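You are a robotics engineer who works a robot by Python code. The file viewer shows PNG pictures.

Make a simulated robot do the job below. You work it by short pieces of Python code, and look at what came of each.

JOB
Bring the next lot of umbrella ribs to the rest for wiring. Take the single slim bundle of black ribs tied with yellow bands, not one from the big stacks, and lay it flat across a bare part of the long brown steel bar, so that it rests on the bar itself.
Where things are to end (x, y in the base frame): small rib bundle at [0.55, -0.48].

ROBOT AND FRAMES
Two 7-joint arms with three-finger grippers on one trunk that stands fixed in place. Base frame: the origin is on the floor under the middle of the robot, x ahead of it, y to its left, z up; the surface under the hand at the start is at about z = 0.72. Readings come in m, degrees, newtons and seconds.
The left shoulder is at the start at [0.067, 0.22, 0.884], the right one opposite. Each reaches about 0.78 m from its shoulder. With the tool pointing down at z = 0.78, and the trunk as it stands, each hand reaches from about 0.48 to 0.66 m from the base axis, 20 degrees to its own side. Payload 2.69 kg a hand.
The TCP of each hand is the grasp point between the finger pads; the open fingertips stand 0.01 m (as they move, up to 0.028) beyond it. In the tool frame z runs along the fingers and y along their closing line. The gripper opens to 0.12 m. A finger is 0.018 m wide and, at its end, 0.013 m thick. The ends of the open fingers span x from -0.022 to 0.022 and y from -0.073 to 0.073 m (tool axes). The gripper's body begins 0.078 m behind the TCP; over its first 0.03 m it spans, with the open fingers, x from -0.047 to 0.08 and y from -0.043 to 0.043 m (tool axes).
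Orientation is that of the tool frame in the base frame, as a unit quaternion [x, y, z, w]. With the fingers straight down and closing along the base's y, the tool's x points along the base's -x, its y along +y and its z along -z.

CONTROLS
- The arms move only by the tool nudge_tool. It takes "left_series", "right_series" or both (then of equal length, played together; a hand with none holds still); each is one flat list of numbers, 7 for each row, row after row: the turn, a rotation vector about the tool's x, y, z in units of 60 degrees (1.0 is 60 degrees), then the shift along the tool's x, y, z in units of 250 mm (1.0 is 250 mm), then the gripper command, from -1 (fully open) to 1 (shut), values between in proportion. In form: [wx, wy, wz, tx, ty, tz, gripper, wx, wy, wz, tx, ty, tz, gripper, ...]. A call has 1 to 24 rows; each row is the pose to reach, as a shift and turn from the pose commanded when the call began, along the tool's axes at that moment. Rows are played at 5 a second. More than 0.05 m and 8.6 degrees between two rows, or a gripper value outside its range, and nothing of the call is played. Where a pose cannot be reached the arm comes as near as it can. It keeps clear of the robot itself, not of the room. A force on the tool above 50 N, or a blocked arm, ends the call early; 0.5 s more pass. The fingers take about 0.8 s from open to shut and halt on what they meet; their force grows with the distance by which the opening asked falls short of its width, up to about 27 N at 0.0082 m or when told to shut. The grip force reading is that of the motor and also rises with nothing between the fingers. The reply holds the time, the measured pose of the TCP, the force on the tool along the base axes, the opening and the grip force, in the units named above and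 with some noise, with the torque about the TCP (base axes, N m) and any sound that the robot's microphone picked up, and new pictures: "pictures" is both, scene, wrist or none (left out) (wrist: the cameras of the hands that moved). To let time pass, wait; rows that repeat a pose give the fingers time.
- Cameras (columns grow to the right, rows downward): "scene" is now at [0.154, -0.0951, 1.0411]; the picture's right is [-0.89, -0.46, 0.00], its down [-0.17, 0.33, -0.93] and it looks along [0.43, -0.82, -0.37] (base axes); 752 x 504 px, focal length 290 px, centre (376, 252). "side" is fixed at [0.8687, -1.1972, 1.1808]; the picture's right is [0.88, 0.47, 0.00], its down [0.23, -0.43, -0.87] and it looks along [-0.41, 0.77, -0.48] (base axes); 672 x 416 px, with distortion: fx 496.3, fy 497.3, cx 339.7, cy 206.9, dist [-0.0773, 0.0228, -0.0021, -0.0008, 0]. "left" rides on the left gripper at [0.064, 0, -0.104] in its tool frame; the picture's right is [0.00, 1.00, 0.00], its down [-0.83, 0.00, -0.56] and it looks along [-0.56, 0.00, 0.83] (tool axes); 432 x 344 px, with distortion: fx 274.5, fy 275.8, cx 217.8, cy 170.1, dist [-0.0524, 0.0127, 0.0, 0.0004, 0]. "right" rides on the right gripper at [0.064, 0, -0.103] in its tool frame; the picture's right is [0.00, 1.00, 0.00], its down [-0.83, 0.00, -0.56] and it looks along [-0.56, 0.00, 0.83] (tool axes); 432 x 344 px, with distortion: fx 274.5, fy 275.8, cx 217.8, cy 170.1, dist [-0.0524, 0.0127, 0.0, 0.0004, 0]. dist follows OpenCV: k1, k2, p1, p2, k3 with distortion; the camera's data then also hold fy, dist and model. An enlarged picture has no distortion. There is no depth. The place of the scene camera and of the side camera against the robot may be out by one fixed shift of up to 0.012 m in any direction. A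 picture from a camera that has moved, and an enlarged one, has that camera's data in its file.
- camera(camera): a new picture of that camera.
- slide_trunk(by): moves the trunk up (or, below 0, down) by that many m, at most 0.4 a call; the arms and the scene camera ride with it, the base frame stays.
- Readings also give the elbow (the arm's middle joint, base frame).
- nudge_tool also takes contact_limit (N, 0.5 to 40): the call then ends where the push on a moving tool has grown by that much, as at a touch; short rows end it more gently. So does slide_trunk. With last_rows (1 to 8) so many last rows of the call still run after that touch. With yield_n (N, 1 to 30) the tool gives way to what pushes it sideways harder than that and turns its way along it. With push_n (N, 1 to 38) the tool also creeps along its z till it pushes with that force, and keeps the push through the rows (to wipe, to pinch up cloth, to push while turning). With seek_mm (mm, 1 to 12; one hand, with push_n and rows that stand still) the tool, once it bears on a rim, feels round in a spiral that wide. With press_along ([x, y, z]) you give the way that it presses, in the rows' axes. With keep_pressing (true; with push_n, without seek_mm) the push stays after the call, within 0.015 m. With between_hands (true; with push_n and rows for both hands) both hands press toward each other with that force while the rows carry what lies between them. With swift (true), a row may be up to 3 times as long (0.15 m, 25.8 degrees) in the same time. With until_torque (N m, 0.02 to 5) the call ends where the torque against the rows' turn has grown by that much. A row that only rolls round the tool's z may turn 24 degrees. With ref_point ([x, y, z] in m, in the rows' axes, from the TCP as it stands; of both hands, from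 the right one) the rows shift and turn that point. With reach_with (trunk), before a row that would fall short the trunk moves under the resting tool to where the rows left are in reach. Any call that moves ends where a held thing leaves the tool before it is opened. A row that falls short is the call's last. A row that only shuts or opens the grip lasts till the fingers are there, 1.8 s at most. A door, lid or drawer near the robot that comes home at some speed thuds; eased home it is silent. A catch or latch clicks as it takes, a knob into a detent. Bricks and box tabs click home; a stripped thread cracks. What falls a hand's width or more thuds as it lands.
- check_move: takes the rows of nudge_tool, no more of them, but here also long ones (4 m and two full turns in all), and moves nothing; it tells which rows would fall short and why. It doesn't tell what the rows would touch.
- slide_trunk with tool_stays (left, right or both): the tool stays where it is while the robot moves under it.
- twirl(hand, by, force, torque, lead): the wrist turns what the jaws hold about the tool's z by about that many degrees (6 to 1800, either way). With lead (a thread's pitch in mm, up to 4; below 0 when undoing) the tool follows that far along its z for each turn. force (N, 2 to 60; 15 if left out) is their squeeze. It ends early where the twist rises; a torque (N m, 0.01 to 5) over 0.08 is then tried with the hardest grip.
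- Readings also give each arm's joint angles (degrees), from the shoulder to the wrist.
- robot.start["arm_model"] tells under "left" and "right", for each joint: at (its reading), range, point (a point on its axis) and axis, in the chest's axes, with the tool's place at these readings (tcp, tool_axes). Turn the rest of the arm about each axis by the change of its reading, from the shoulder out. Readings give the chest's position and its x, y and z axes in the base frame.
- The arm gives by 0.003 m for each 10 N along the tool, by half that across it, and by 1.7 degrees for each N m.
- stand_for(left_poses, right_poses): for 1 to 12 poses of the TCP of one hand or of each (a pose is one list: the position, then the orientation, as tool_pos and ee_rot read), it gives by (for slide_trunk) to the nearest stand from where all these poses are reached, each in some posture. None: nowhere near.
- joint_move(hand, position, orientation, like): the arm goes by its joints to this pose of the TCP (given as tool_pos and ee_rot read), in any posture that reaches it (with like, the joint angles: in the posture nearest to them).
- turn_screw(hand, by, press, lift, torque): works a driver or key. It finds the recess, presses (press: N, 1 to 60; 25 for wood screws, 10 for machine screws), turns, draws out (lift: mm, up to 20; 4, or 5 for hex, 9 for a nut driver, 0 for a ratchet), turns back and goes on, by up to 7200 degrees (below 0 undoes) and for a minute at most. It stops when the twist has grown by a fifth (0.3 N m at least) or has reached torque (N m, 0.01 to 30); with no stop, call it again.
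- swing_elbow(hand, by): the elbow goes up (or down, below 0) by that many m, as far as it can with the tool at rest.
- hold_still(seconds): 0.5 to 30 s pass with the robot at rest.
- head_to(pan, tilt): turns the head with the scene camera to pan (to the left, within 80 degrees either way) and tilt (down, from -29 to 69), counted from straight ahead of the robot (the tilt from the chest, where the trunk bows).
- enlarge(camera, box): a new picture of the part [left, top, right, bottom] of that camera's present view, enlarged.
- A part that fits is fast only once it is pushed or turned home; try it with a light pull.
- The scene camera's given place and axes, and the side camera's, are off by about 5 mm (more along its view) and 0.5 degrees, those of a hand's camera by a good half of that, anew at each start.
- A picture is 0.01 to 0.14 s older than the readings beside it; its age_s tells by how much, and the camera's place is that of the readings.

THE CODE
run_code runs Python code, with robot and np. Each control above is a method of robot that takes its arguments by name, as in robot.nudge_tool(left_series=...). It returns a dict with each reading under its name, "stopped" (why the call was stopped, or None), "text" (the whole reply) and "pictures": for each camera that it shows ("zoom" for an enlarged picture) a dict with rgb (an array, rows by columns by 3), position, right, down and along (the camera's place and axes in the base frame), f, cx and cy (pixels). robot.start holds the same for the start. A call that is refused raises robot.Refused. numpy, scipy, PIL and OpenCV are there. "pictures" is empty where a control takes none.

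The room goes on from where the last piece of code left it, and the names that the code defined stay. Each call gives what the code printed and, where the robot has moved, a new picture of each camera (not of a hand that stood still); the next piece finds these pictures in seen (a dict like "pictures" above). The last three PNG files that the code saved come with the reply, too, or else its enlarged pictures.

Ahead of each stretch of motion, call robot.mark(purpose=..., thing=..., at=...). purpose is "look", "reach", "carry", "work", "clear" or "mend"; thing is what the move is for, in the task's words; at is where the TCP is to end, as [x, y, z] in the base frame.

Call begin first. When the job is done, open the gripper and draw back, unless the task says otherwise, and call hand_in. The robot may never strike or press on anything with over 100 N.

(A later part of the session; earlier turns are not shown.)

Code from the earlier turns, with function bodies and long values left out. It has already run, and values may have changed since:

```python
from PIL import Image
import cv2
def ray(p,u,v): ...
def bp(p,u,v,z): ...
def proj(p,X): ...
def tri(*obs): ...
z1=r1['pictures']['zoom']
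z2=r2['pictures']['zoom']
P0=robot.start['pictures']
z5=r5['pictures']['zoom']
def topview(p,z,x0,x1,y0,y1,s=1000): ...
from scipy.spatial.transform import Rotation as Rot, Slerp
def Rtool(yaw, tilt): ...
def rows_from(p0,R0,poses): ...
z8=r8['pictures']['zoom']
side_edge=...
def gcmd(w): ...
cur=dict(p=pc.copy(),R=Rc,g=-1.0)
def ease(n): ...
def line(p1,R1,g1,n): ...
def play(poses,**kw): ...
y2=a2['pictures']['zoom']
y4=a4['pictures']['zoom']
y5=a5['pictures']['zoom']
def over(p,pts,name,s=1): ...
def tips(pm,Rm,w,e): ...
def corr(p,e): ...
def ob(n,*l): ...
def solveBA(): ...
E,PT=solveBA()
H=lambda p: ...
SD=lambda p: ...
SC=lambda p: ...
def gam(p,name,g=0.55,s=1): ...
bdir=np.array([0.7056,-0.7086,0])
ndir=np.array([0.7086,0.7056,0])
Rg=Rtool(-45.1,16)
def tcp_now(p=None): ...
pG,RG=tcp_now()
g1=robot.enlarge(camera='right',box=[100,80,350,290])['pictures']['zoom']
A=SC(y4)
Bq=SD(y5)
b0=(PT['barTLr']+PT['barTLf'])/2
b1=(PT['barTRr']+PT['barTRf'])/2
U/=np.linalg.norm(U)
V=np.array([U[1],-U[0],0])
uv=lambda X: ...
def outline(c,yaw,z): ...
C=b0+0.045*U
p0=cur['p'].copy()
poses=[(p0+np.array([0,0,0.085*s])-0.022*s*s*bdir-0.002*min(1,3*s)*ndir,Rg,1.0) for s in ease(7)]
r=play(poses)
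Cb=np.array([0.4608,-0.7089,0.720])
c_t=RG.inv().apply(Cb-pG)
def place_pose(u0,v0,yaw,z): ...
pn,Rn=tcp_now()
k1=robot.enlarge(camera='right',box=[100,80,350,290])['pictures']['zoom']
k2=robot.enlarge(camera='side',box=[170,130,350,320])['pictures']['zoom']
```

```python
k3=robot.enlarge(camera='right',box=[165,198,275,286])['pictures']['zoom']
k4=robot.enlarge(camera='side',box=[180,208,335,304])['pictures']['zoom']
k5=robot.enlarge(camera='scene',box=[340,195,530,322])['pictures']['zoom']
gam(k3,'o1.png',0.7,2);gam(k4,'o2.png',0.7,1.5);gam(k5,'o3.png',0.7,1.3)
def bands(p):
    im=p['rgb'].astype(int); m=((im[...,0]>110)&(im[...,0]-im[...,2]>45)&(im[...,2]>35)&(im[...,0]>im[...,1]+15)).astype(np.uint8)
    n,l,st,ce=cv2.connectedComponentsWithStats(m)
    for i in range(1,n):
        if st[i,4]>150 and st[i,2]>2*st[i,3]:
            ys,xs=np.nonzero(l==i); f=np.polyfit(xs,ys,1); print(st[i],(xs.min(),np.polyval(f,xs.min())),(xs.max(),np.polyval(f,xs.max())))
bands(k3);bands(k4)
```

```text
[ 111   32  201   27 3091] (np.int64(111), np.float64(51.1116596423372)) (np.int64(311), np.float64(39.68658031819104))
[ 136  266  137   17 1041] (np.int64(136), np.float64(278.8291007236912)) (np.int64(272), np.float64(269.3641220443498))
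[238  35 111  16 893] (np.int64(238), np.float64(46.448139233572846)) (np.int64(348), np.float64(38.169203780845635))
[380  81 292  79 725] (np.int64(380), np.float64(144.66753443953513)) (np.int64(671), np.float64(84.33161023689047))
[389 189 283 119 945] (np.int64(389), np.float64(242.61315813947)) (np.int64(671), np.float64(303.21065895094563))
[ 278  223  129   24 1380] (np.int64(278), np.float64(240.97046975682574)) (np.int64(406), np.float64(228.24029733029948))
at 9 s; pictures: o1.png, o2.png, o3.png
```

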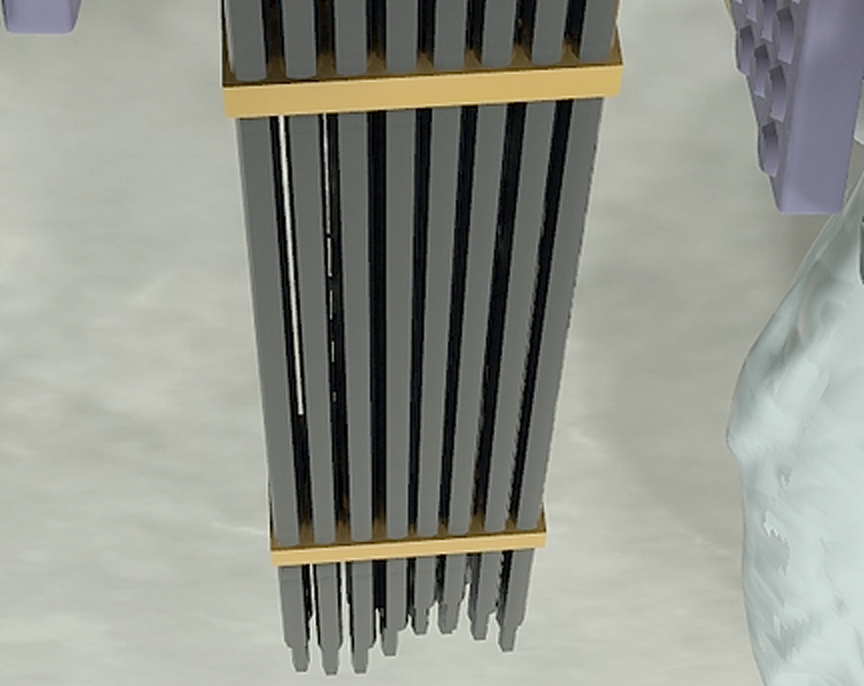

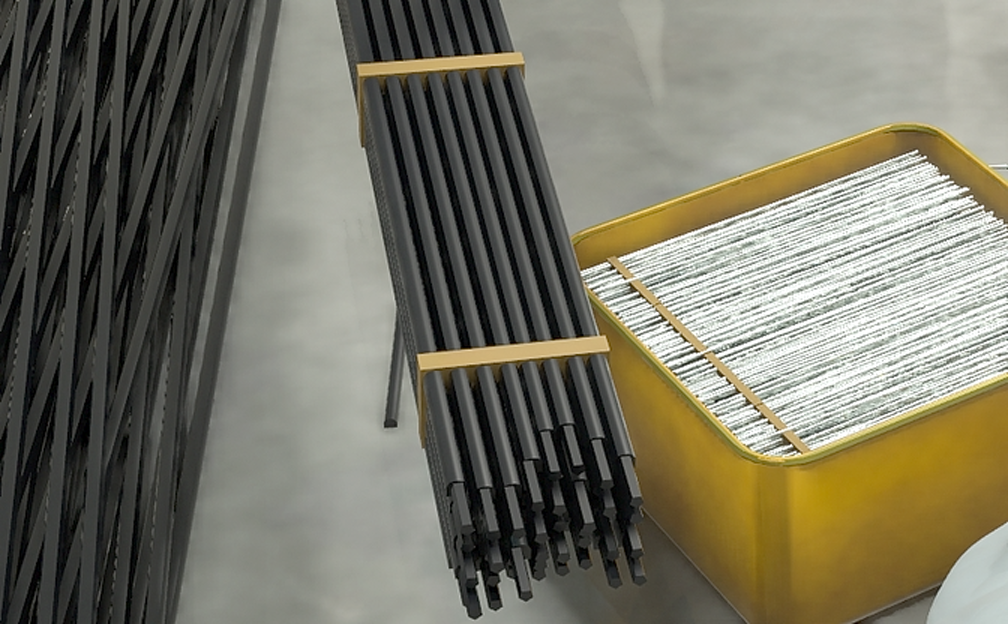

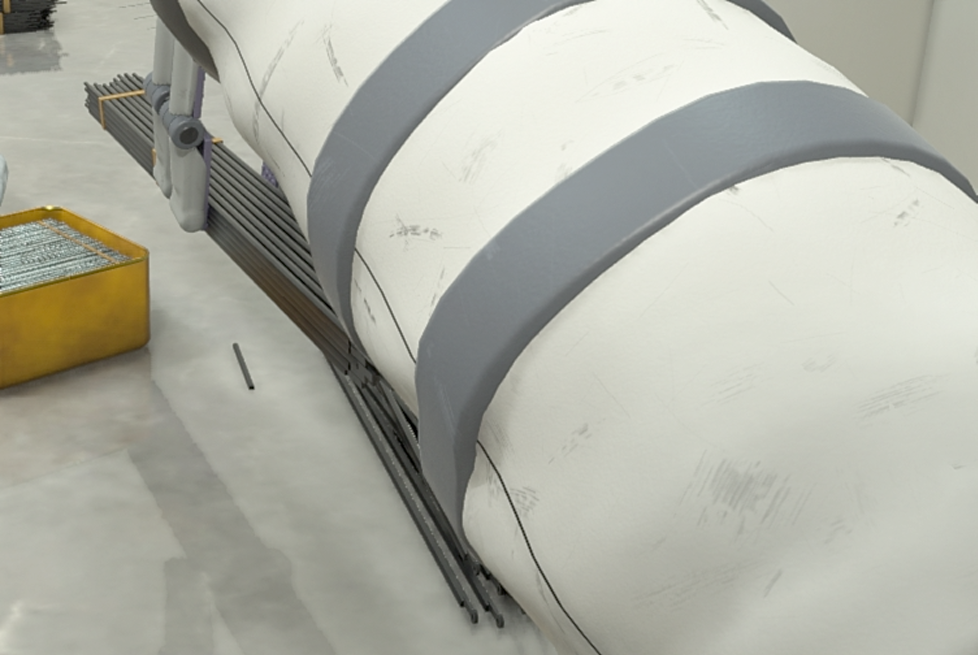

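```python
Q={}
for n,a,b_ in [('1L',(112,51.1),(238.5,46.4)),('1R',(311,39.7),(348.5,38.2)),('2L',(136,278.8),(278.5,241)),('2R',(272.5,269.4),(405,228.3))]:
    Q[n],e=tri((H(k3),*a),(SD(k4),*b_));print(n,Q[n],e)
c1=(Q['1L']+Q['1R'])/2;c2=(Q['2L']+Q['2R'])/2
bx=(c2-c1);print(np.linalg.norm(bx));bx/=np.linalg.norm(bx)
by=Q['1R']-Q['1L']+Q['2R']-Q['2L'];by-=bx*(by@bx);by/=np.linalg.norm(by);bz=np.cross(bx,by)
Rb=Rot.from_matrix(np.stack([bx,by,bz],1));print('yaw,pitch,roll',Rb.as_euler('ZYX',degrees=True))
pn,Rn=tcp_now(k3)
print('band bottom',[ (h,proj(SD(k4),Q['2L']-h*bz)*1.5) for h in (0.016,0.018,0.02)])
cb=c1-0.05*bx-0.018*bz
print(Rn.inv().apply(cb-pn),c_t)
```

```text
1L [ 0.4654 -0.7411  0.8262] [0.0005376627810867431, 0.0005376627810868231]
1R [ 0.4907 -0.7169  0.8235] [0.0006509626574979115, 0.000650962657497866]
2L [ 0.5417 -0.8197  0.8253] [0.0005328063016939304, 0.0005328063016938928]
2R [ 0.5672 -0.7955  0.8227] [0.0007970308079046601, 0.0007970308079048173]
0.10965038876230856
yaw,pitch,roll [-45.8187   0.4493  -4.3447]
band bottom [(0.016, array([[416.5345, 432.0505]])), (0.018, array([[416.7329, 440.6566]])), (0.02, array([[416.9306, 449.2356]]))]
[-0.0089 -0.0007  0.0386] [-0.0089  0.      0.0392]
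at 9 s; pictures: none, as the robot has not moved
```

```python
R_tb=Rn.inv()*Rb; c_t=Rn.inv().apply(c1-0.05*bx-0.019*bz-pn)
def place_pose(u0,v0,yaw,z,pitch=0.0):
    R=Rot.from_euler('ZYX',[yaw,pitch,0],degrees=True)*R_tb.inv()
    C=b0+u0*U+v0*V; C[2]=z
    return C-R.apply(c_t),R
def bundle_now():
    p,R=tcp_now(); C=p+R.apply(c_t); print('bundle centre bottom',C,'uv',uv(C),'ypr',(R*R_tb).as_euler('ZYX',degrees=True)); return p,R
pT,RT=place_pose(0.042,-0.001,-52,0.755)
pH,RH=place_pose(0.042,-0.003,-52,0.782)
pn,Rn=tcp_now();cur.update(p=pn,R=Rn)
B=[pn,pn+(pH-pn)*[0.5,0.5,0]+[0,0,0.02],np.array([pH[0],pH[1],0.868]),pH]
sl=Slerp([0,1],Rot.concatenate([Rn,RH]))
poses=[((1-s)**3*B[0]+3*(1-s)**2*s*B[1]+3*(1-s)*s*s*B[2]+s**3*B[3],sl(min(1,s)),1.0) for s in ease(14)]
for p,R,g in poses: print(p,'far end',p+R.apply(c_t)+(R*R_tb).apply([0.215,0,0]))
c=robot.check_move(right_series=rows_from(cur['p'],cur['R'],poses+[(pT,RT,1.0)]))['text'];print(c)
if c.startswith('every'):
    robot.mark(purpose='carry',thing='slim bundle of black ribs tied with yellow bands',at=[float(a) for a in pT])
    r=play(poses); bundle_now()
```

```text
[ 0.4311 -0.676   0.8427] far end [ 0.5936 -0.8444  0.8054]
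[ 0.4368 -0.6644  0.8449] far end [ 0.5987 -0.8334  0.8076]
[ 0.4459 -0.6458  0.848 ] far end [ 0.6069 -0.8158  0.8109]
[ 0.4578 -0.6215  0.8515] far end [ 0.6176 -0.7927  0.8146]
[ 0.4716 -0.5933  0.8547] far end [ 0.6298 -0.766   0.818 ]
[ 0.4861 -0.5639  0.8565] far end [ 0.6425 -0.7382  0.82  ]
[ 0.4999 -0.5359  0.8562] far end [ 0.6544 -0.7119  0.82  ]
[ 0.5117 -0.5117  0.8533] far end [ 0.6644 -0.6894  0.8172]
[ 0.5208 -0.4932  0.8478] far end [ 0.6717 -0.6724  0.8119]
[ 0.5269 -0.4808  0.8403] far end [ 0.6762 -0.6614  0.8046]
[ 0.5302 -0.474   0.8321] far end [ 0.6781 -0.6558  0.7964]
[ 0.5316 -0.4711  0.8246] far end [ 0.6785 -0.6538  0.789 ]
[ 0.532  -0.4704  0.8194] far end [ 0.6782 -0.6536  0.7839]
[ 0.532  -0.4704  0.8175] far end [ 0.678  -0.6537  0.782 ]
every row is in reach
time_s: 12.1
right_tool_pos: [0.53, -0.4697, 0.8162]
right_ee_rot: [0.432, 0.89, -0.025, 0.146]
right_force: [0.3, 0.4, -3.2]
right_ft_torque: [0.01, 0.05, 0.0]
right_gripper_width: 0.0345
right_grasp_force: 25.6
right_joint angles: [145.5, -8.8, -86.2, 72.8, -102.6, 80.9, 167.2]
right_elbow: [0.3387, -0.2046, 0.9888]
right joints allow a turn about the tool's z of: [0.0, -350.0]
trunk travel left (down, up): [-0.253, 0.184]
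chest position: [0.051, 0.0005, 0.8949]
chest axes: [[0.8314, 0.0002, -0.5556], [0.0, 1.0, 0.0002], [0.5556, -0.0002, 0.8314]]
head pan, tilt: [-62.5, 21.9]
bundle centre bottom [ 0.5447 -0.4848  0.781 ] uv [ 0.041  -0.0033  0.781 ] ypr [-51.7304   0.0399   0.2096]
at 12 s; pictures: scene, right, side
```

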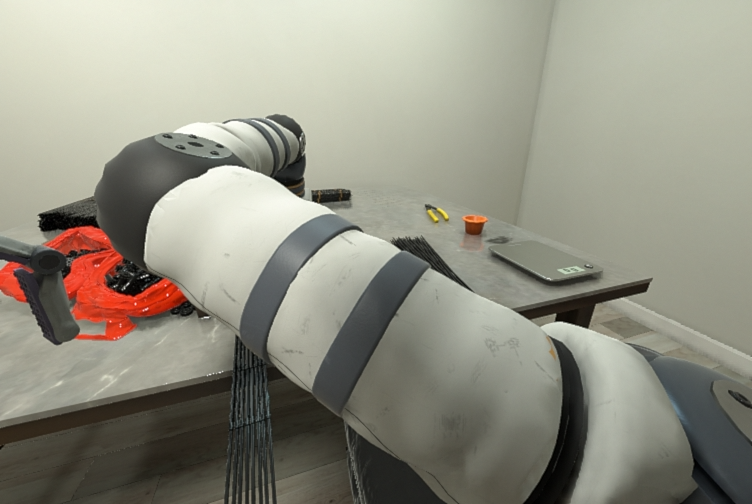

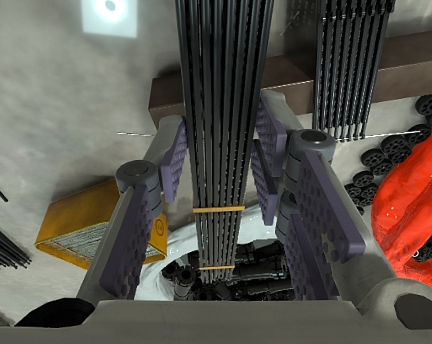

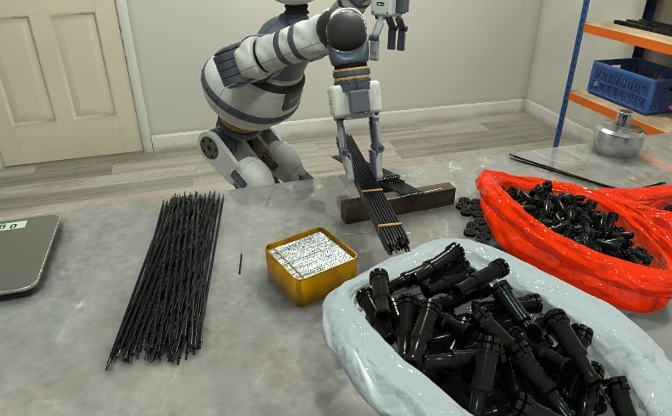

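```python
S4=dict(seen)
m1=robot.enlarge(camera='right',box=[130,0,400,215])['pictures']['zoom']
m2=robot.enlarge(camera='side',box=[310,130,490,250])['pictures']['zoom']
m3=robot.enlarge(camera='side',box=[330,180,490,285])['pictures']['zoom']
m4=robot.enlarge(camera='right',box=[165,198,275,286])['pictures']['zoom'];bands(m4)
pn,Rn=tcp_now()
pts=[b0+u*U+v*V for u in np.arange(0,0.2,0.01) for v in (-0.012,0.012)]+[PT['barBLr'],PT['wireL'],PT['wire2L']]
q=H(m1);q['rgb']=(255*(m1['rgb']/255.)**0.6).astype(np.uint8)
over(q,pts,'o1.png',2.3);gam(m2,'o2.png',0.7,1.5);gam(m3,'o3.png',0.7,1.5);bands(m3)
F=[];Tq=[]
for i in range(6):
    h=robot.hold_still(seconds=0.5);F.append(h['right_mean force']);Tq.append(h['right_ft_torque'])
F=np.array(F);Tq=np.array(Tq);nb=(Rn*R_tb).apply([0,1,0]);db=(Rn*R_tb).apply([1,0,0])
print(F.mean(0),Tq@nb,'COM ahead of TCP',(Tq@nb).mean()/-F[:,2].mean(),'geom',Rn.apply(c_t)@db, 'lateral',(Tq@db).mean())
```

```text
[ 111   31  201   30 3032] (np.int64(111), np.float64(48.398434230328725)) (np.int64(311), np.float64(38.305510065284174))
[ 136  262  137   16 1035] (np.int64(136), np.float64(273.7959845302205)) (np.int64(272), np.float64(265.5488904554685))
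[142  33  84  14 495] (np.int64(142), np.float64(43.26053654079313)) (np.int64(225), np.float64(35.65187570521385))
[207 166  94  17 718] (np.int64(207), np.float64(178.28555951952706)) (np.int64(300), np.float64(168.83557443065706))
[-0.0667  0.0767 -3.6717] [0.0985 0.1173 0.078  0.1061 0.0954 0.0764] COM ahead of TCP 0.025947258689610904 geom 0.019368090594832875 lateral 0.0029986335083701378
at 15 s; pictures: scene, side, o1.png, o2.png, o3.png
```

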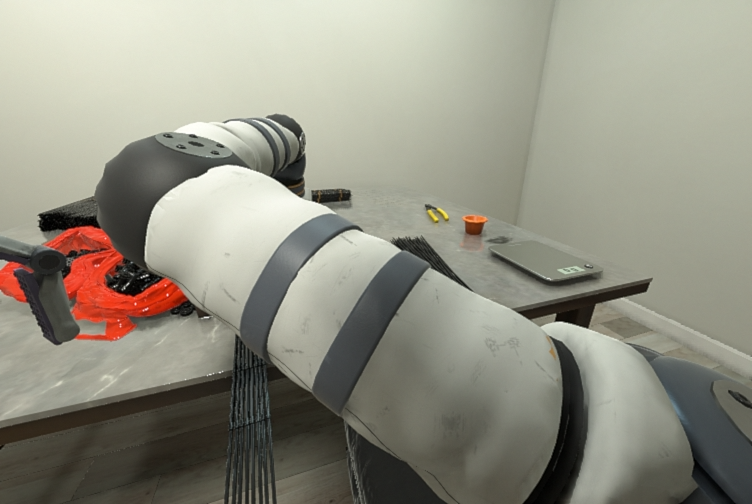

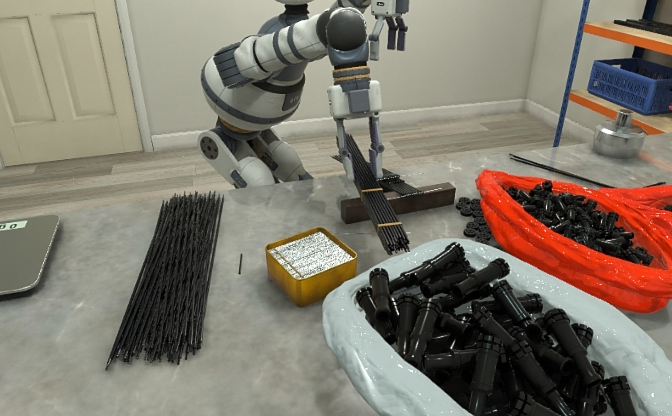

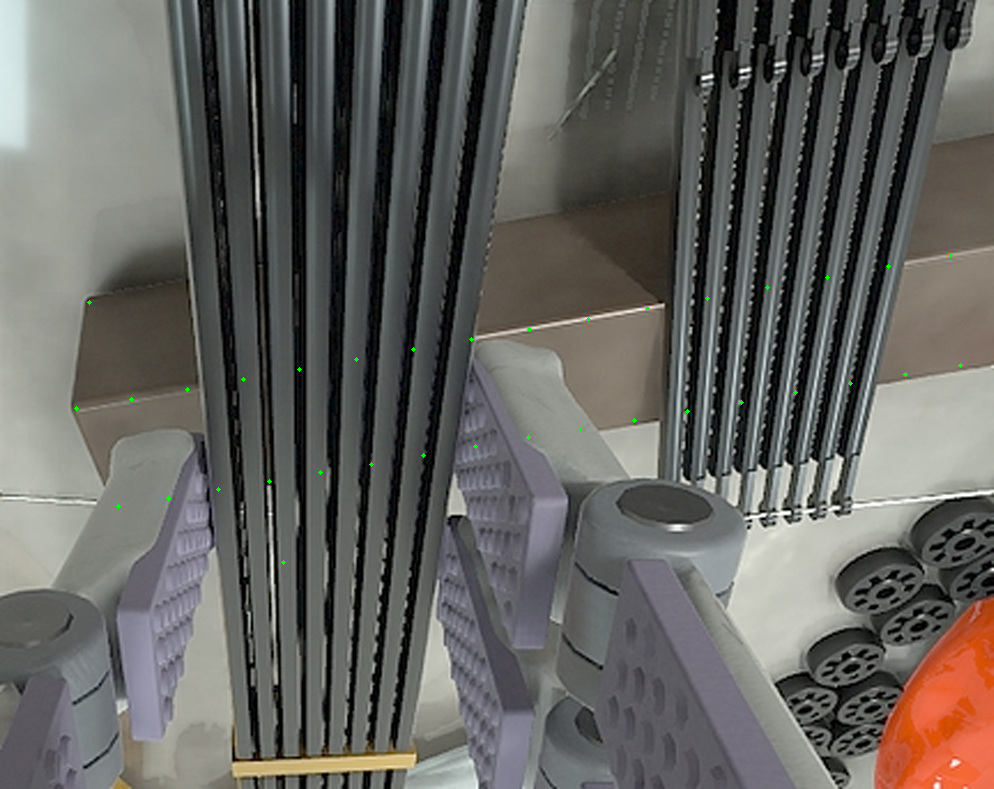

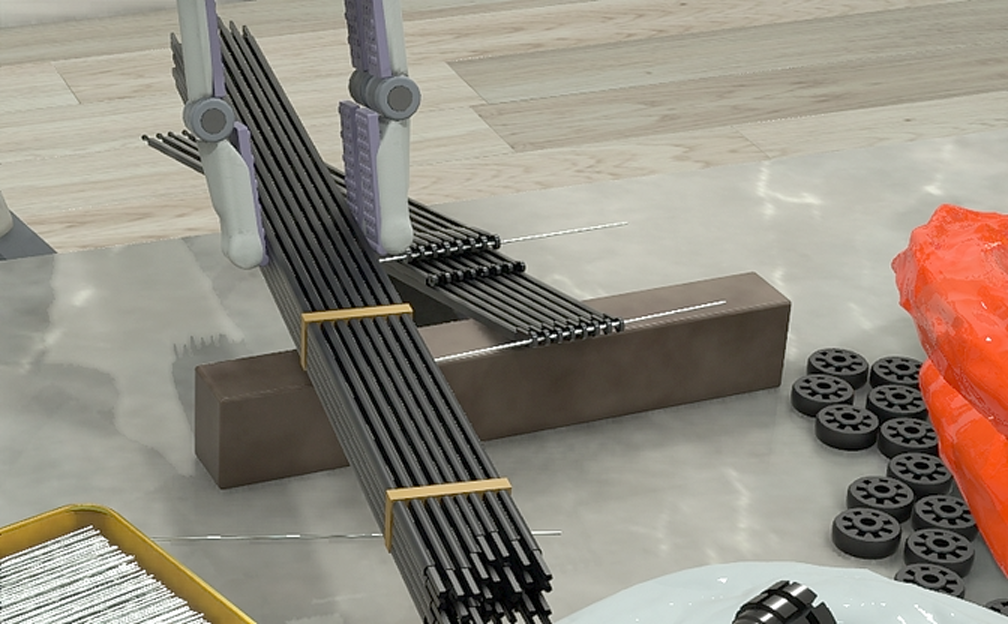

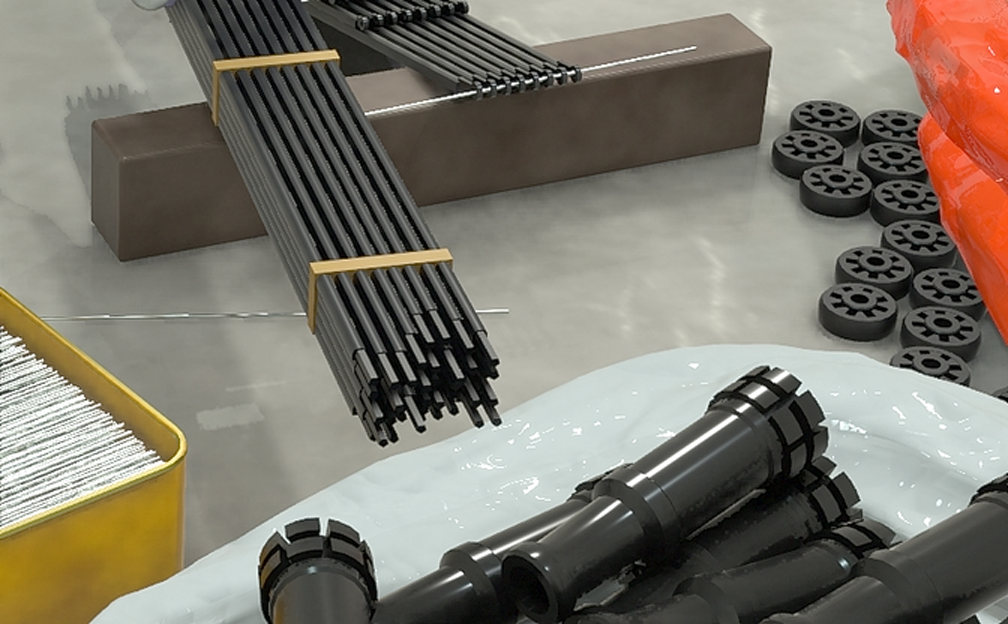

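```python
def fitb(ph,ps,l):
    Q={n:tri((H(ph),*a),(SD(ps),*b_))[0] for n,(a,b_) in zip(('1L','1R','2L','2R'),l)}
    c1=(Q['1L']+Q['1R'])/2;c2=(Q['2L']+Q['2R'])/2
    bx=(c2-c1);L=np.linalg.norm(bx);bx/=L
    by=Q['1R']-Q['1L']+Q['2R']-Q['2L'];by-=bx*(by@bx);by/=np.linalg.norm(by);bz=np.cross(bx,by)
    Rb=Rot.from_matrix(np.stack([bx,by,bz],1)); cb=c1-0.05*bx-0.019*bz
    print('L',L,'ypr',Rb.as_euler('ZYX',degrees=True),'centre bottom',cb,uv(cb)); return cb,Rb
cb,Rb=fitb(m4,m3,[((112,48.4),(142.5,43.3)),((311,38.3),(225.5,35.7)),((136,273.8),(207.3,178.3)),((272.5,265.5),(300.3,168.8))])
pn,Rn=tcp_now(m4);R_tb=Rn.inv()*Rb;print(c_t);c_t=0.5*(c_t+Rn.inv().apply(cb-pn));print(c_t)
pn,Rn=bundle_now();cur.update(p=pn,R=Rn)
z0=(pn+Rn.apply(c_t))[2]
zs=[z0-0.004,z0-0.009,z0-0.0135,0.763,0.7605,0.7585,0.757,0.756,0.755,0.754,0.753]
poses=[(*place_pose(0.042,-0.0025,-51.7,z,pitch=-0.2),1.0) for z in zs]
robot.mark(purpose='carry',thing='slim bundle of black ribs tied with yellow bands',at=[float(a) for a in poses[-3][0]])
r=play(poses,contact_limit=2.5);bundle_now()
n1=robot.enlarge(camera='right',box=[130,0,400,215])['pictures']['zoom']
n2=robot.enlarge(camera='side',box=[310,130,490,250])['pictures']['zoom']
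n3=robot.enlarge(camera='side',box=[330,180,490,285])['pictures']['zoom']
n4=robot.enlarge(camera='right',box=[165,198,275,286])['pictures']['zoom'];bands(n4);bands(n3)
gam(n1,'o1.png',0.6,2);gam(n2,'o2.png',0.7,1.5);gam(n3,'o3.png',0.7,1.5)
```

```text
L 0.10970556886701648 ypr [-51.701    0.2679   0.5833] centre bottom [ 0.5456 -0.4854  0.7802] [ 0.0411 -0.0022  0.7802]
[-0.0086 -0.0008  0.0396]
[-0.0089 -0.0007  0.0401]
bundle centre bottom [ 0.5452 -0.485   0.7808] uv [ 0.0412 -0.0029  0.7808] ypr [-51.7112   0.3109   0.5841]
time_s: 17.9
right_tool_pos: [0.5329, -0.4705, 0.7913]
right_ee_rot: [0.431, 0.89, -0.034, 0.148]
right_force: [-0.6, 0.1, -2.2]
right_ft_torque: [0.06, 0.09, 0.02]
right_gripper_width: 0.0345
right_grasp_force: 26.5
right_joint angles: [142.9, -10.1, -85.0, 75.4, -100.8, 77.7, 166.1]
right_elbow: [0.3437, -0.1964, 0.9783]
right joints allow a turn about the tool's z of: [0.0, -360.0]
trunk travel left (down, up): [-0.253, 0.184]
chest position: [0.051, 0.0006, 0.8949]
chest axes: [[0.8315, 0.0001, -0.5556], [0.0, 1.0, 0.0001], [0.5556, -0.0001, 0.8315]]
head pan, tilt: [-62.5, 21.9]
stopped in row 11 (right hand): the force on the tool changed by as much as was asked; the commanded pose now lies on the row's line, as far along as the tool got
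bundle centre bottom [ 0.5488 -0.4839  0.7541] uv [ 0.0444 -0.0009  0.7541] ypr [-51.7305  -0.5063  -0.1296]
[ 111   31  201   25 3048] (np.int64(111), np.float64(48.109183486821024)) (np.int64(311), np.float64(38.36387214292474))
[ 135  262  138   16 1059] (np.int64(135), np.float64(273.54680520872876)) (np.int64(272), np.float64(265.43554516410444))
[146  86  83  13 496] (np.int64(146), np.float64(95.52362639358178)) (np.int64(228), np.float64(88.2636524071106))
[210 220  93  17 707] (np.int64(210), np.float64(232.3123224676292)) (np.int64(302), np.float64(223.51505859845832))
at 18 s; pictures: scene, right, side, o1.png, o2.png, o3.png
```

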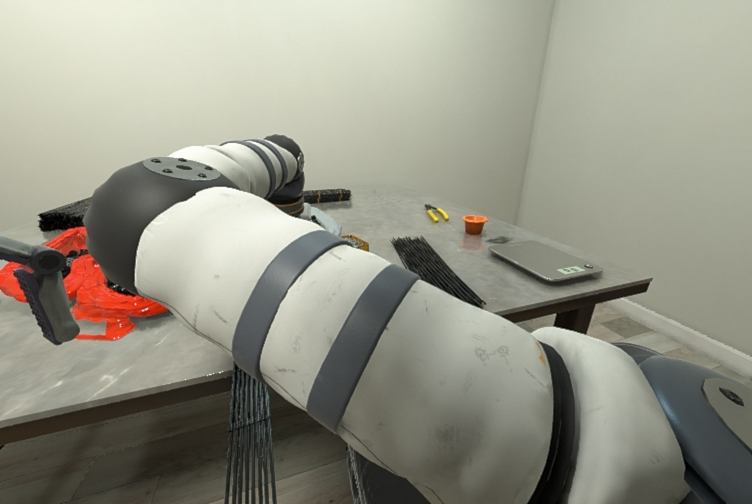

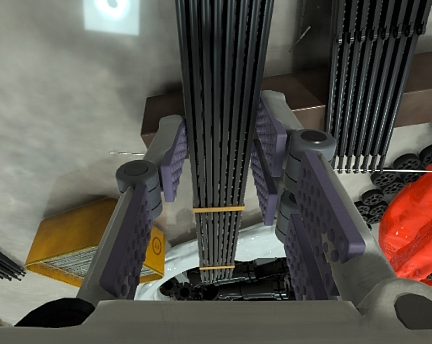

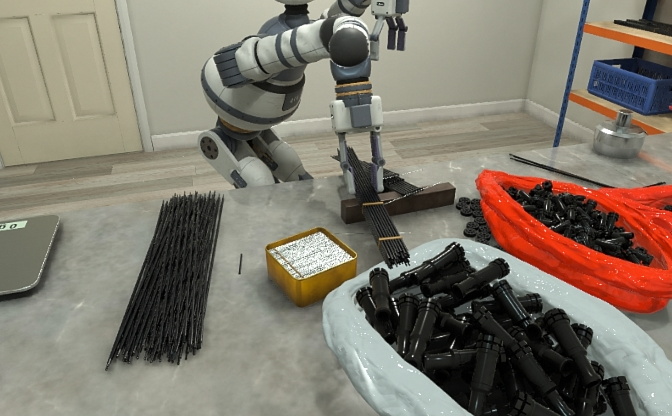

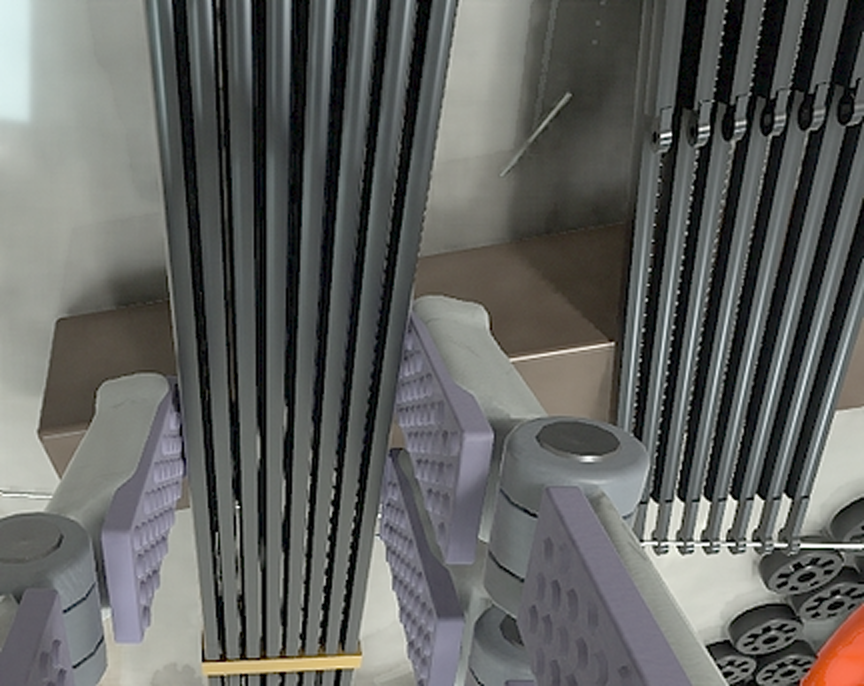

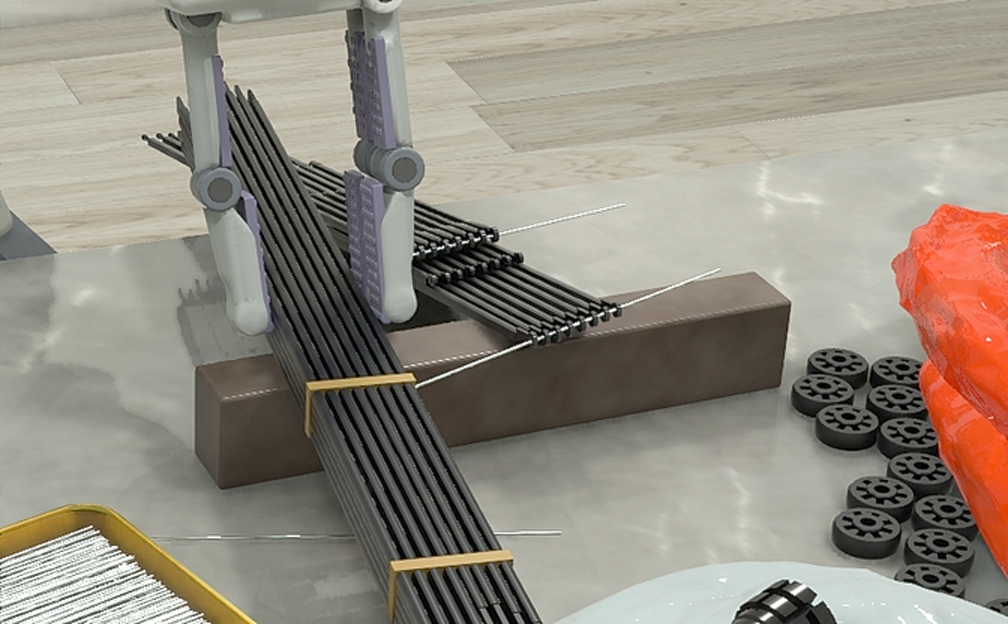

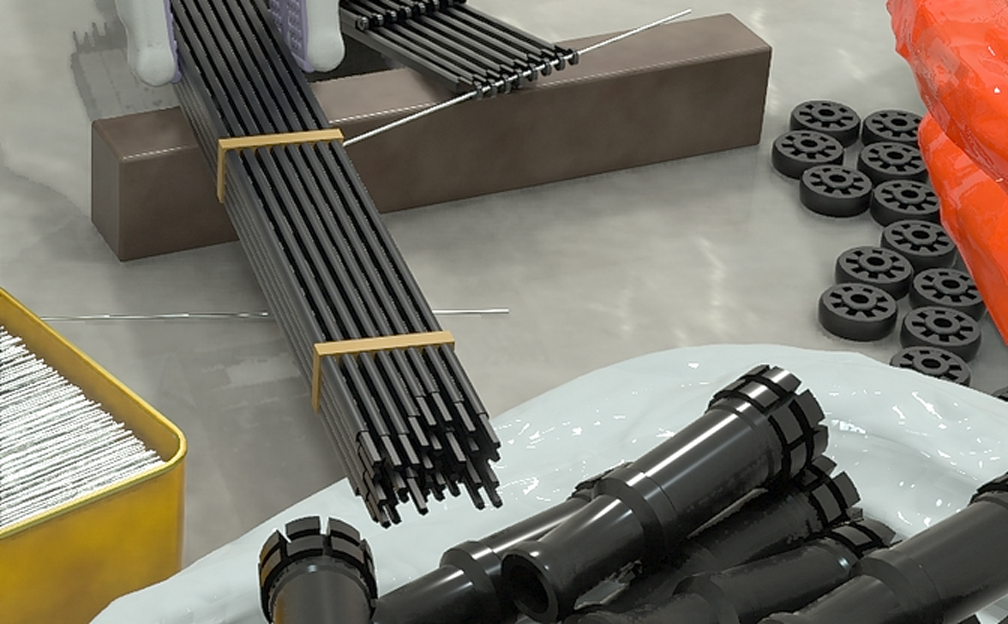

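```python
cb,Rb=fitb(n4,n3,[((112,48.1),(146.3,95.5)),((311,38.4),(228.5,88.3)),((135.7,273.5),(210,232.3)),((272.5,265.4),(302.3,223.5))])
print('table edge',[uv(bp(H(P0['right']),u,v,0.72)) for u,v in [(180,3),(240,70),(300,135)]],[uv(bp(SC(z5),u,v,0.72)) for u,v in [(2,376),(330,303),(500,266)]])
def onplane(p,u,v,ve,off=0.003):
    o,d=ray(p,u,v); k=0.035/(-0.012-ve); n=np.array([0,0,1.])-k*V; p0=b0-0.012*V; p0[2]=0.755+off
    return uv(o+d*((p0-o)@n)/(d@n))
ve=uv(bp(H(P0['right']),300,135,0.72))[1]
for off in (0.002,0.008): print('tips',onplane(SD(z2),97,92,ve,off),onplane(SD(z2),158,85,ve,off))
print('scene',[onplane(SC(P0['scene']),u,v,ve) for u,v in [(225,503),(276,503),(231,372),(268,365)]])
print('tin corners',[uv(bp(SD(z1),u,v,0.768)) for u,v in [(375,204),(480,160),(414,107)]], uv(tri((SD(z8),126,103),(SC(y4),558,172))[0]))
l1=robot.enlarge(camera='left',box=[0,0,216,172])['pictures']['zoom']
l2=robot.enlarge(camera='scene',box=[130,330,390,504])['pictures']['zoom']
gam(l1,'o1.png',0.6,2);gam(l2,'o2.png',0.6,1);gam(z2,'o3.png',0.6,1.5)
```

```text
L 0.10966223031197458 ypr [-51.7555  -0.3144   0.0408] centre bottom [ 0.5479 -0.4836  0.7544] [ 0.044  -0.0018  0.7544]
table edge [array([-0.0861, -0.1895,  0.72  ]), array([-0.0063, -0.1846,  0.72  ]), array([ 0.0939, -0.1807,  0.72  ])] [array([ 0.3039, -0.1729,  0.72  ]), array([ 0.1496, -0.178 ,  0.72  ]), array([ 0.0543, -0.1819,  0.72  ])]
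tips [ 0.0985 -0.3566  0.6855] [ 0.1432 -0.3512  0.6866]
tips [ 0.0904 -0.3325  0.6965] [ 0.1341 -0.3272  0.6976]
scene [array([ 0.1487, -0.3369,  0.6906]), array([ 0.1005, -0.3531,  0.6872]), array([ 0.1497, -0.184 ,  0.7223]), array([ 0.0998, -0.1876,  0.7216])]
tin corners [array([-0.1342,  0.1991,  0.768 ]), array([-0.0436,  0.1734,  0.768 ]), array([-0.0676,  0.0824,  0.768 ])] [-0.043   0.175   0.7713]
at 18 s; pictures: o1.png, o2.png, o3.png
```

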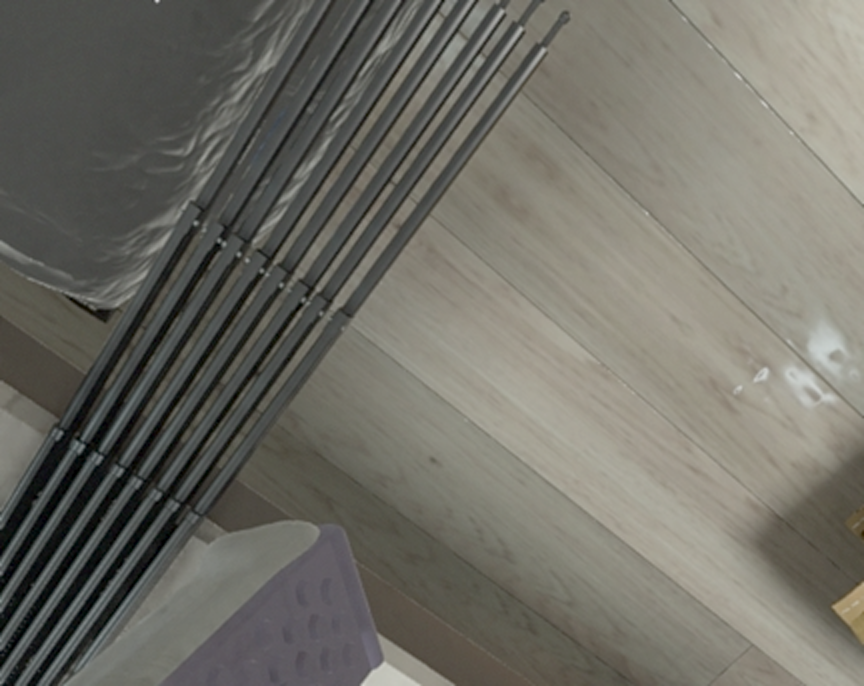

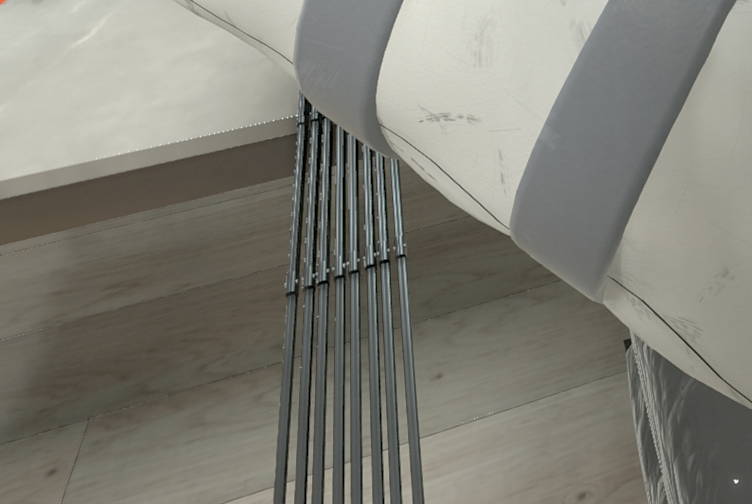

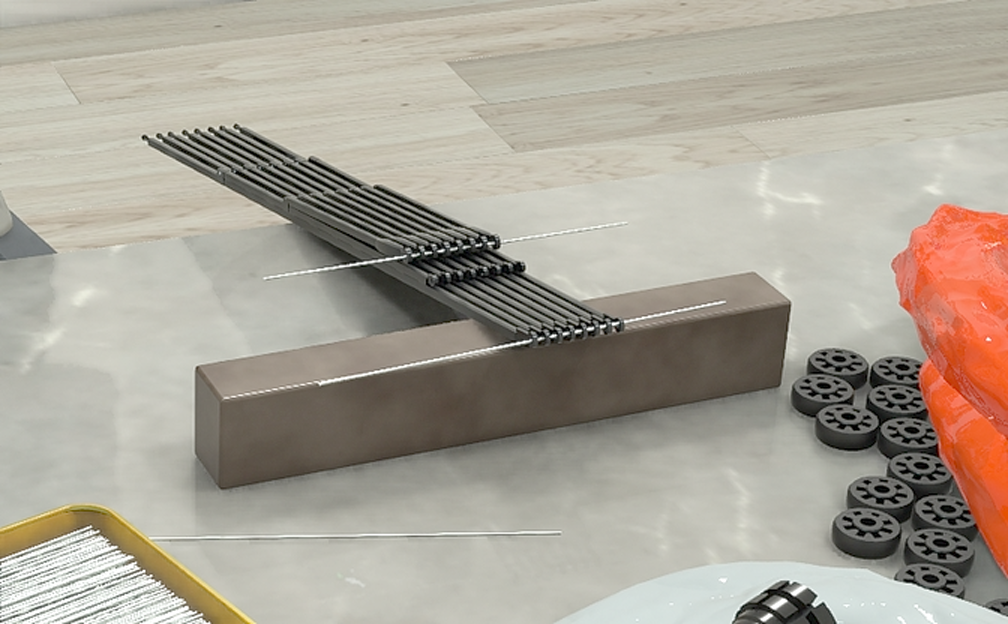

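```python
pn,Rn=tcp_now(n4);R_tb=Rn.inv()*Rb;c_t=0.5*(c_t+Rn.inv().apply(cb-pn))
pn,Rn=bundle_now();cur.update(p=pn,R=Rn)
path=[(0.0435,0.757,-51.7),(0.041,0.7605,-51.5),(0.036,0.7645,-51.1),(0.028,0.768,-50.5),(0.019,0.7695,-49.9),(0.013,0.769,-49.5),(0.011,0.768,-49.4)]
poses=[(*place_pose(u,-0.0025,y,z),1.0) for u,z,y in path]
robot.mark(purpose='mend',thing='slim bundle of black ribs tied with yellow bands',at=[float(a) for a in place_pose(0.014,-0.0025,-49.4,0.755)[0]])
r=play(poses);bundle_now()
n1=robot.enlarge(camera='right',box=[130,0,430,240])['pictures']['zoom']
n2=robot.enlarge(camera='side',box=[310,130,490,250])['pictures']['zoom']
n3=robot.enlarge(camera='side',box=[320,180,480,285])['pictures']['zoom']
n4=robot.enlarge(camera='right',box=[165,198,275,286])['pictures']['zoom'];bands(n4);bands(n3)
gam(n1,'o1.png',0.6,2);gam(n2,'o2.png',0.7,1.5);gam(n3,'o3.png',0.7,1.5)
```

```text
bundle centre bottom [ 0.5484 -0.4838  0.7542] uv [ 0.0442 -0.0013  0.7542] ypr [-51.7555  -0.3144   0.0408]
time_s: 19.9
right_tool_pos: [0.5092, -0.4936, 0.8045]
right_ee_rot: [0.415, 0.897, -0.031, 0.147]
right_force: [-0.2, 0.6, -3.3]
right_ft_torque: [0.03, 0.04, -0.04]
right_gripper_width: 0.0345
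right_grasp_force: 25.5
right_joint angles: [145.4, -7.3, -85.8, 77.6, -101.7, 78.9, 158.9]
right_elbow: [0.3397, -0.2109, 0.9915]
right joints allow a turn about the tool's z of: [10.0, -340.0]
trunk travel left (down, up): [-0.253, 0.184]
chest position: [0.0511, 0.0005, 0.8949]
chest axes: [[0.8314, 0.0001, -0.5557], [0.0, 1.0, 0.0002], [0.5557, -0.0002, 0.8314]]
head pan, tilt: [-62.5, 21.9]
bundle centre bottom [ 0.5233 -0.5063  0.7683] uv [ 0.0107 -0.0046  0.7683] ypr [-49.7675  -0.0731  -0.097 ]
[ 135  262  138   16 1038] (np.int64(135), np.float64(273.31556490024946)) (np.int64(272), np.float64(265.4128000652333))
[113  68  85  15 512] (np.int64(113), np.float64(79.3663122182212)) (np.int64(197), np.float64(70.80298672555492))
[179 203  94  18 727] (np.int64(179), np.float64(216.85092389220486)) (np.int64(272), np.float64(206.20115704390332))
at 20 s; pictures: scene, right, side, o1.png, o2.png, o3.png
```

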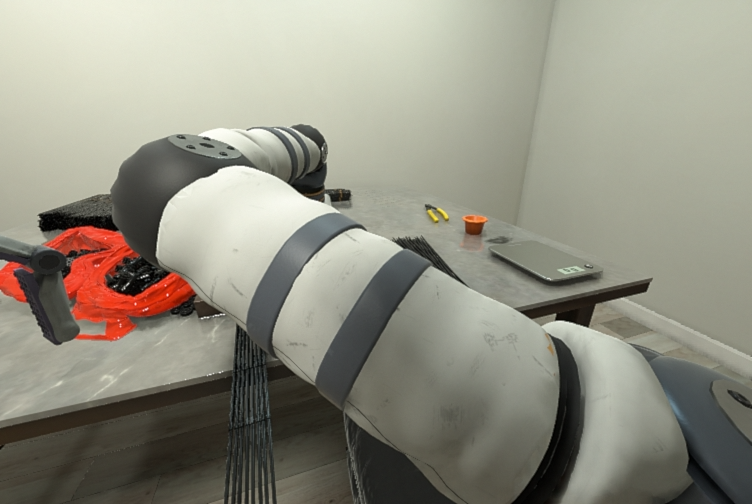

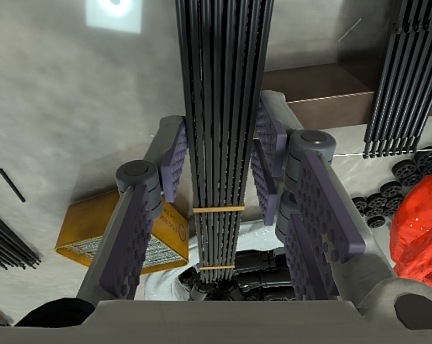

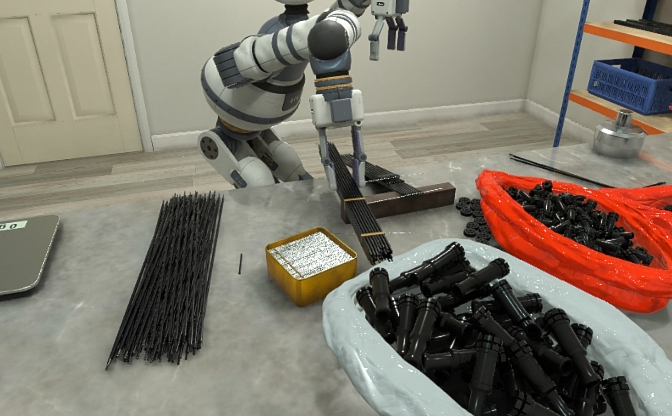

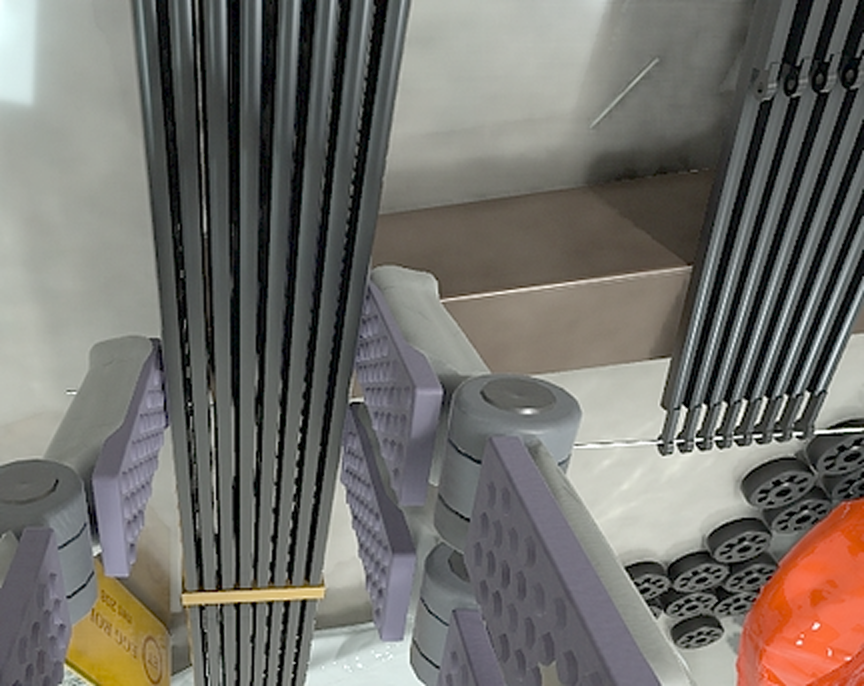

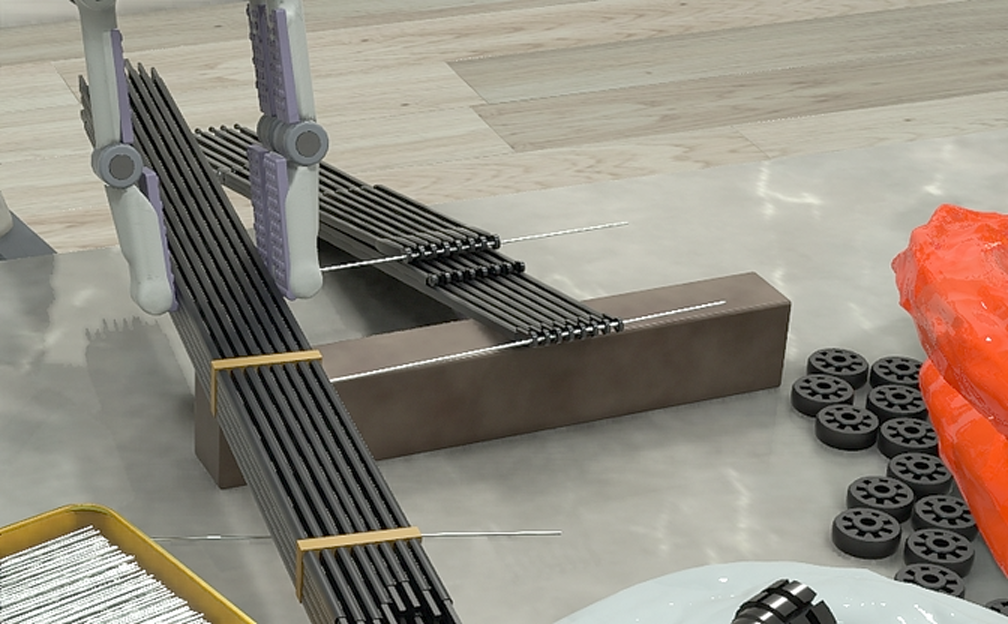

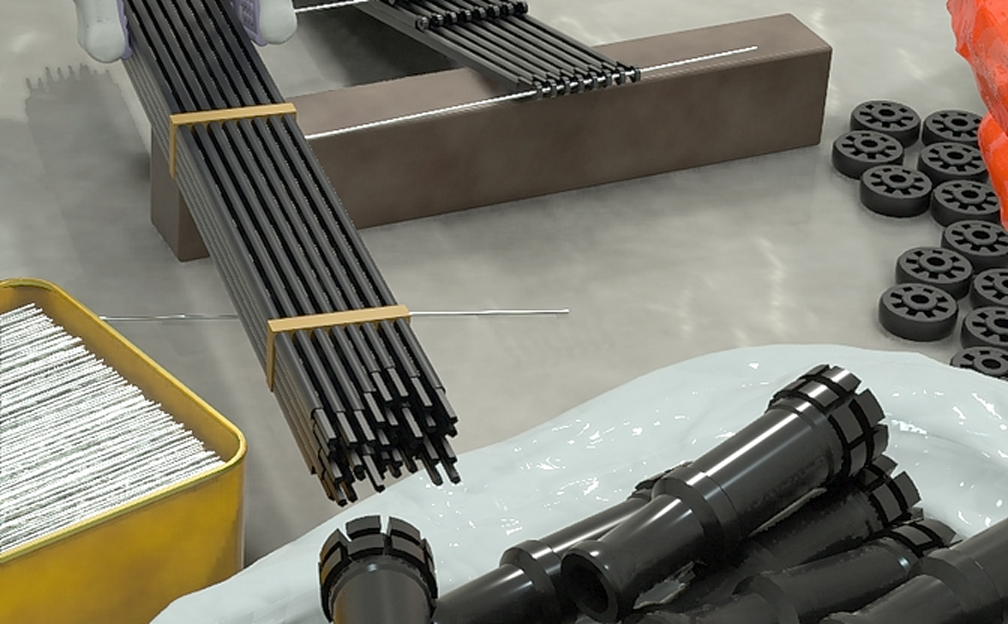

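```python
pn,Rn=bundle_now();cur.update(p=pn,R=Rn)
path=[(0.010,-0.005,0.765),(0.0095,-0.006,0.7605),(0.010,-0.0065,0.758),(0.012,-0.0065,0.7575),(0.015,-0.006,0.7575),(0.018,-0.005,0.7575),(0.021,-0.004,0.7575),(0.0235,-0.003,0.7575),(0.0245,-0.003,0.7575)]
poses=[(*place_pose(u,v,-49.4,z),1.0) for u,v,z in path]
robot.mark(purpose='mend',thing='slim bundle of black ribs tied with yellow bands',at=[float(a) for a in place_pose(0.024,-0.0025,-49.4,0.755)[0]])
r=play(poses,contact_limit=3.0);bundle_now()
n1=robot.enlarge(camera='right',box=[130,0,430,240])['pictures']['zoom']
n2=robot.enlarge(camera='side',box=[310,130,490,250])['pictures']['zoom']
n3=robot.enlarge(camera='side',box=[320,180,480,285])['pictures']['zoom']
n4=robot.enlarge(camera='right',box=[165,198,275,286])['pictures']['zoom'];bands(n4);bands(n3)
gam(n1,'o1.png',0.6,2);gam(n2,'o2.png',0.7,1.5);gam(n3,'o3.png',0.7,1.5)
```

```text
bundle centre bottom [ 0.5233 -0.5061  0.7682] uv [ 0.0108 -0.0047  0.7682] ypr [-49.7567  -0.0429  -0.096 ]
time_s: 23.3
right_tool_pos: [0.519, -0.4847, 0.7936]
right_ee_rot: [0.412, 0.899, -0.029, 0.145]
right_force: [0.0, -0.6, -4.6]
right_ft_torque: [0.03, 0.04, 0.0]
right_gripper_width: 0.0345
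right_grasp_force: 25.9
right_joint angles: [144.0, -8.2, -84.9, 76.8, -100.8, 78.1, 160.2]
right_elbow: [0.3426, -0.2068, 0.9786]
right joints allow a turn about the tool's z of: [10.0, -350.0]
trunk travel left (down, up): [-0.253, 0.184]
chest position: [0.0511, 0.0005, 0.8948]
chest axes: [[0.8314, 0.0001, -0.5557], [0.0, 1.0, 0.0002], [0.5557, -0.0002, 0.8314]]
head pan, tilt: [-62.5, 21.9]
bundle centre bottom [ 0.5348 -0.4987  0.7572] uv [ 0.0241 -0.0013  0.7572] ypr [-49.3705   0.0646  -0.043 ]
[ 111   31  200   25 3059] (np.int64(111), np.float64(47.80224419196331)) (np.int64(310), np.float64(38.37597204449845))
[ 135  262  138   16 1044] (np.int64(135), np.float64(273.2042838991674)) (np.int64(272), np.float64(265.33432869130297))
[147  88  83  15 511] (np.int64(147), np.float64(99.69121204359752)) (np.int64(229), np.float64(90.94597199528144))
[218 225  93  18 737] (np.int64(218), np.float64(238.9921764204916)) (np.int64(310), np.float64(227.9560674376314))
[  0 334  89  37 173] (np.int64(0), np.float64(369.7468133673374)) (np.int64(88), np.float64(334.4899673630749))
at 24 s; pictures: scene, right, side, o1.png, o2.png, o3.png
```

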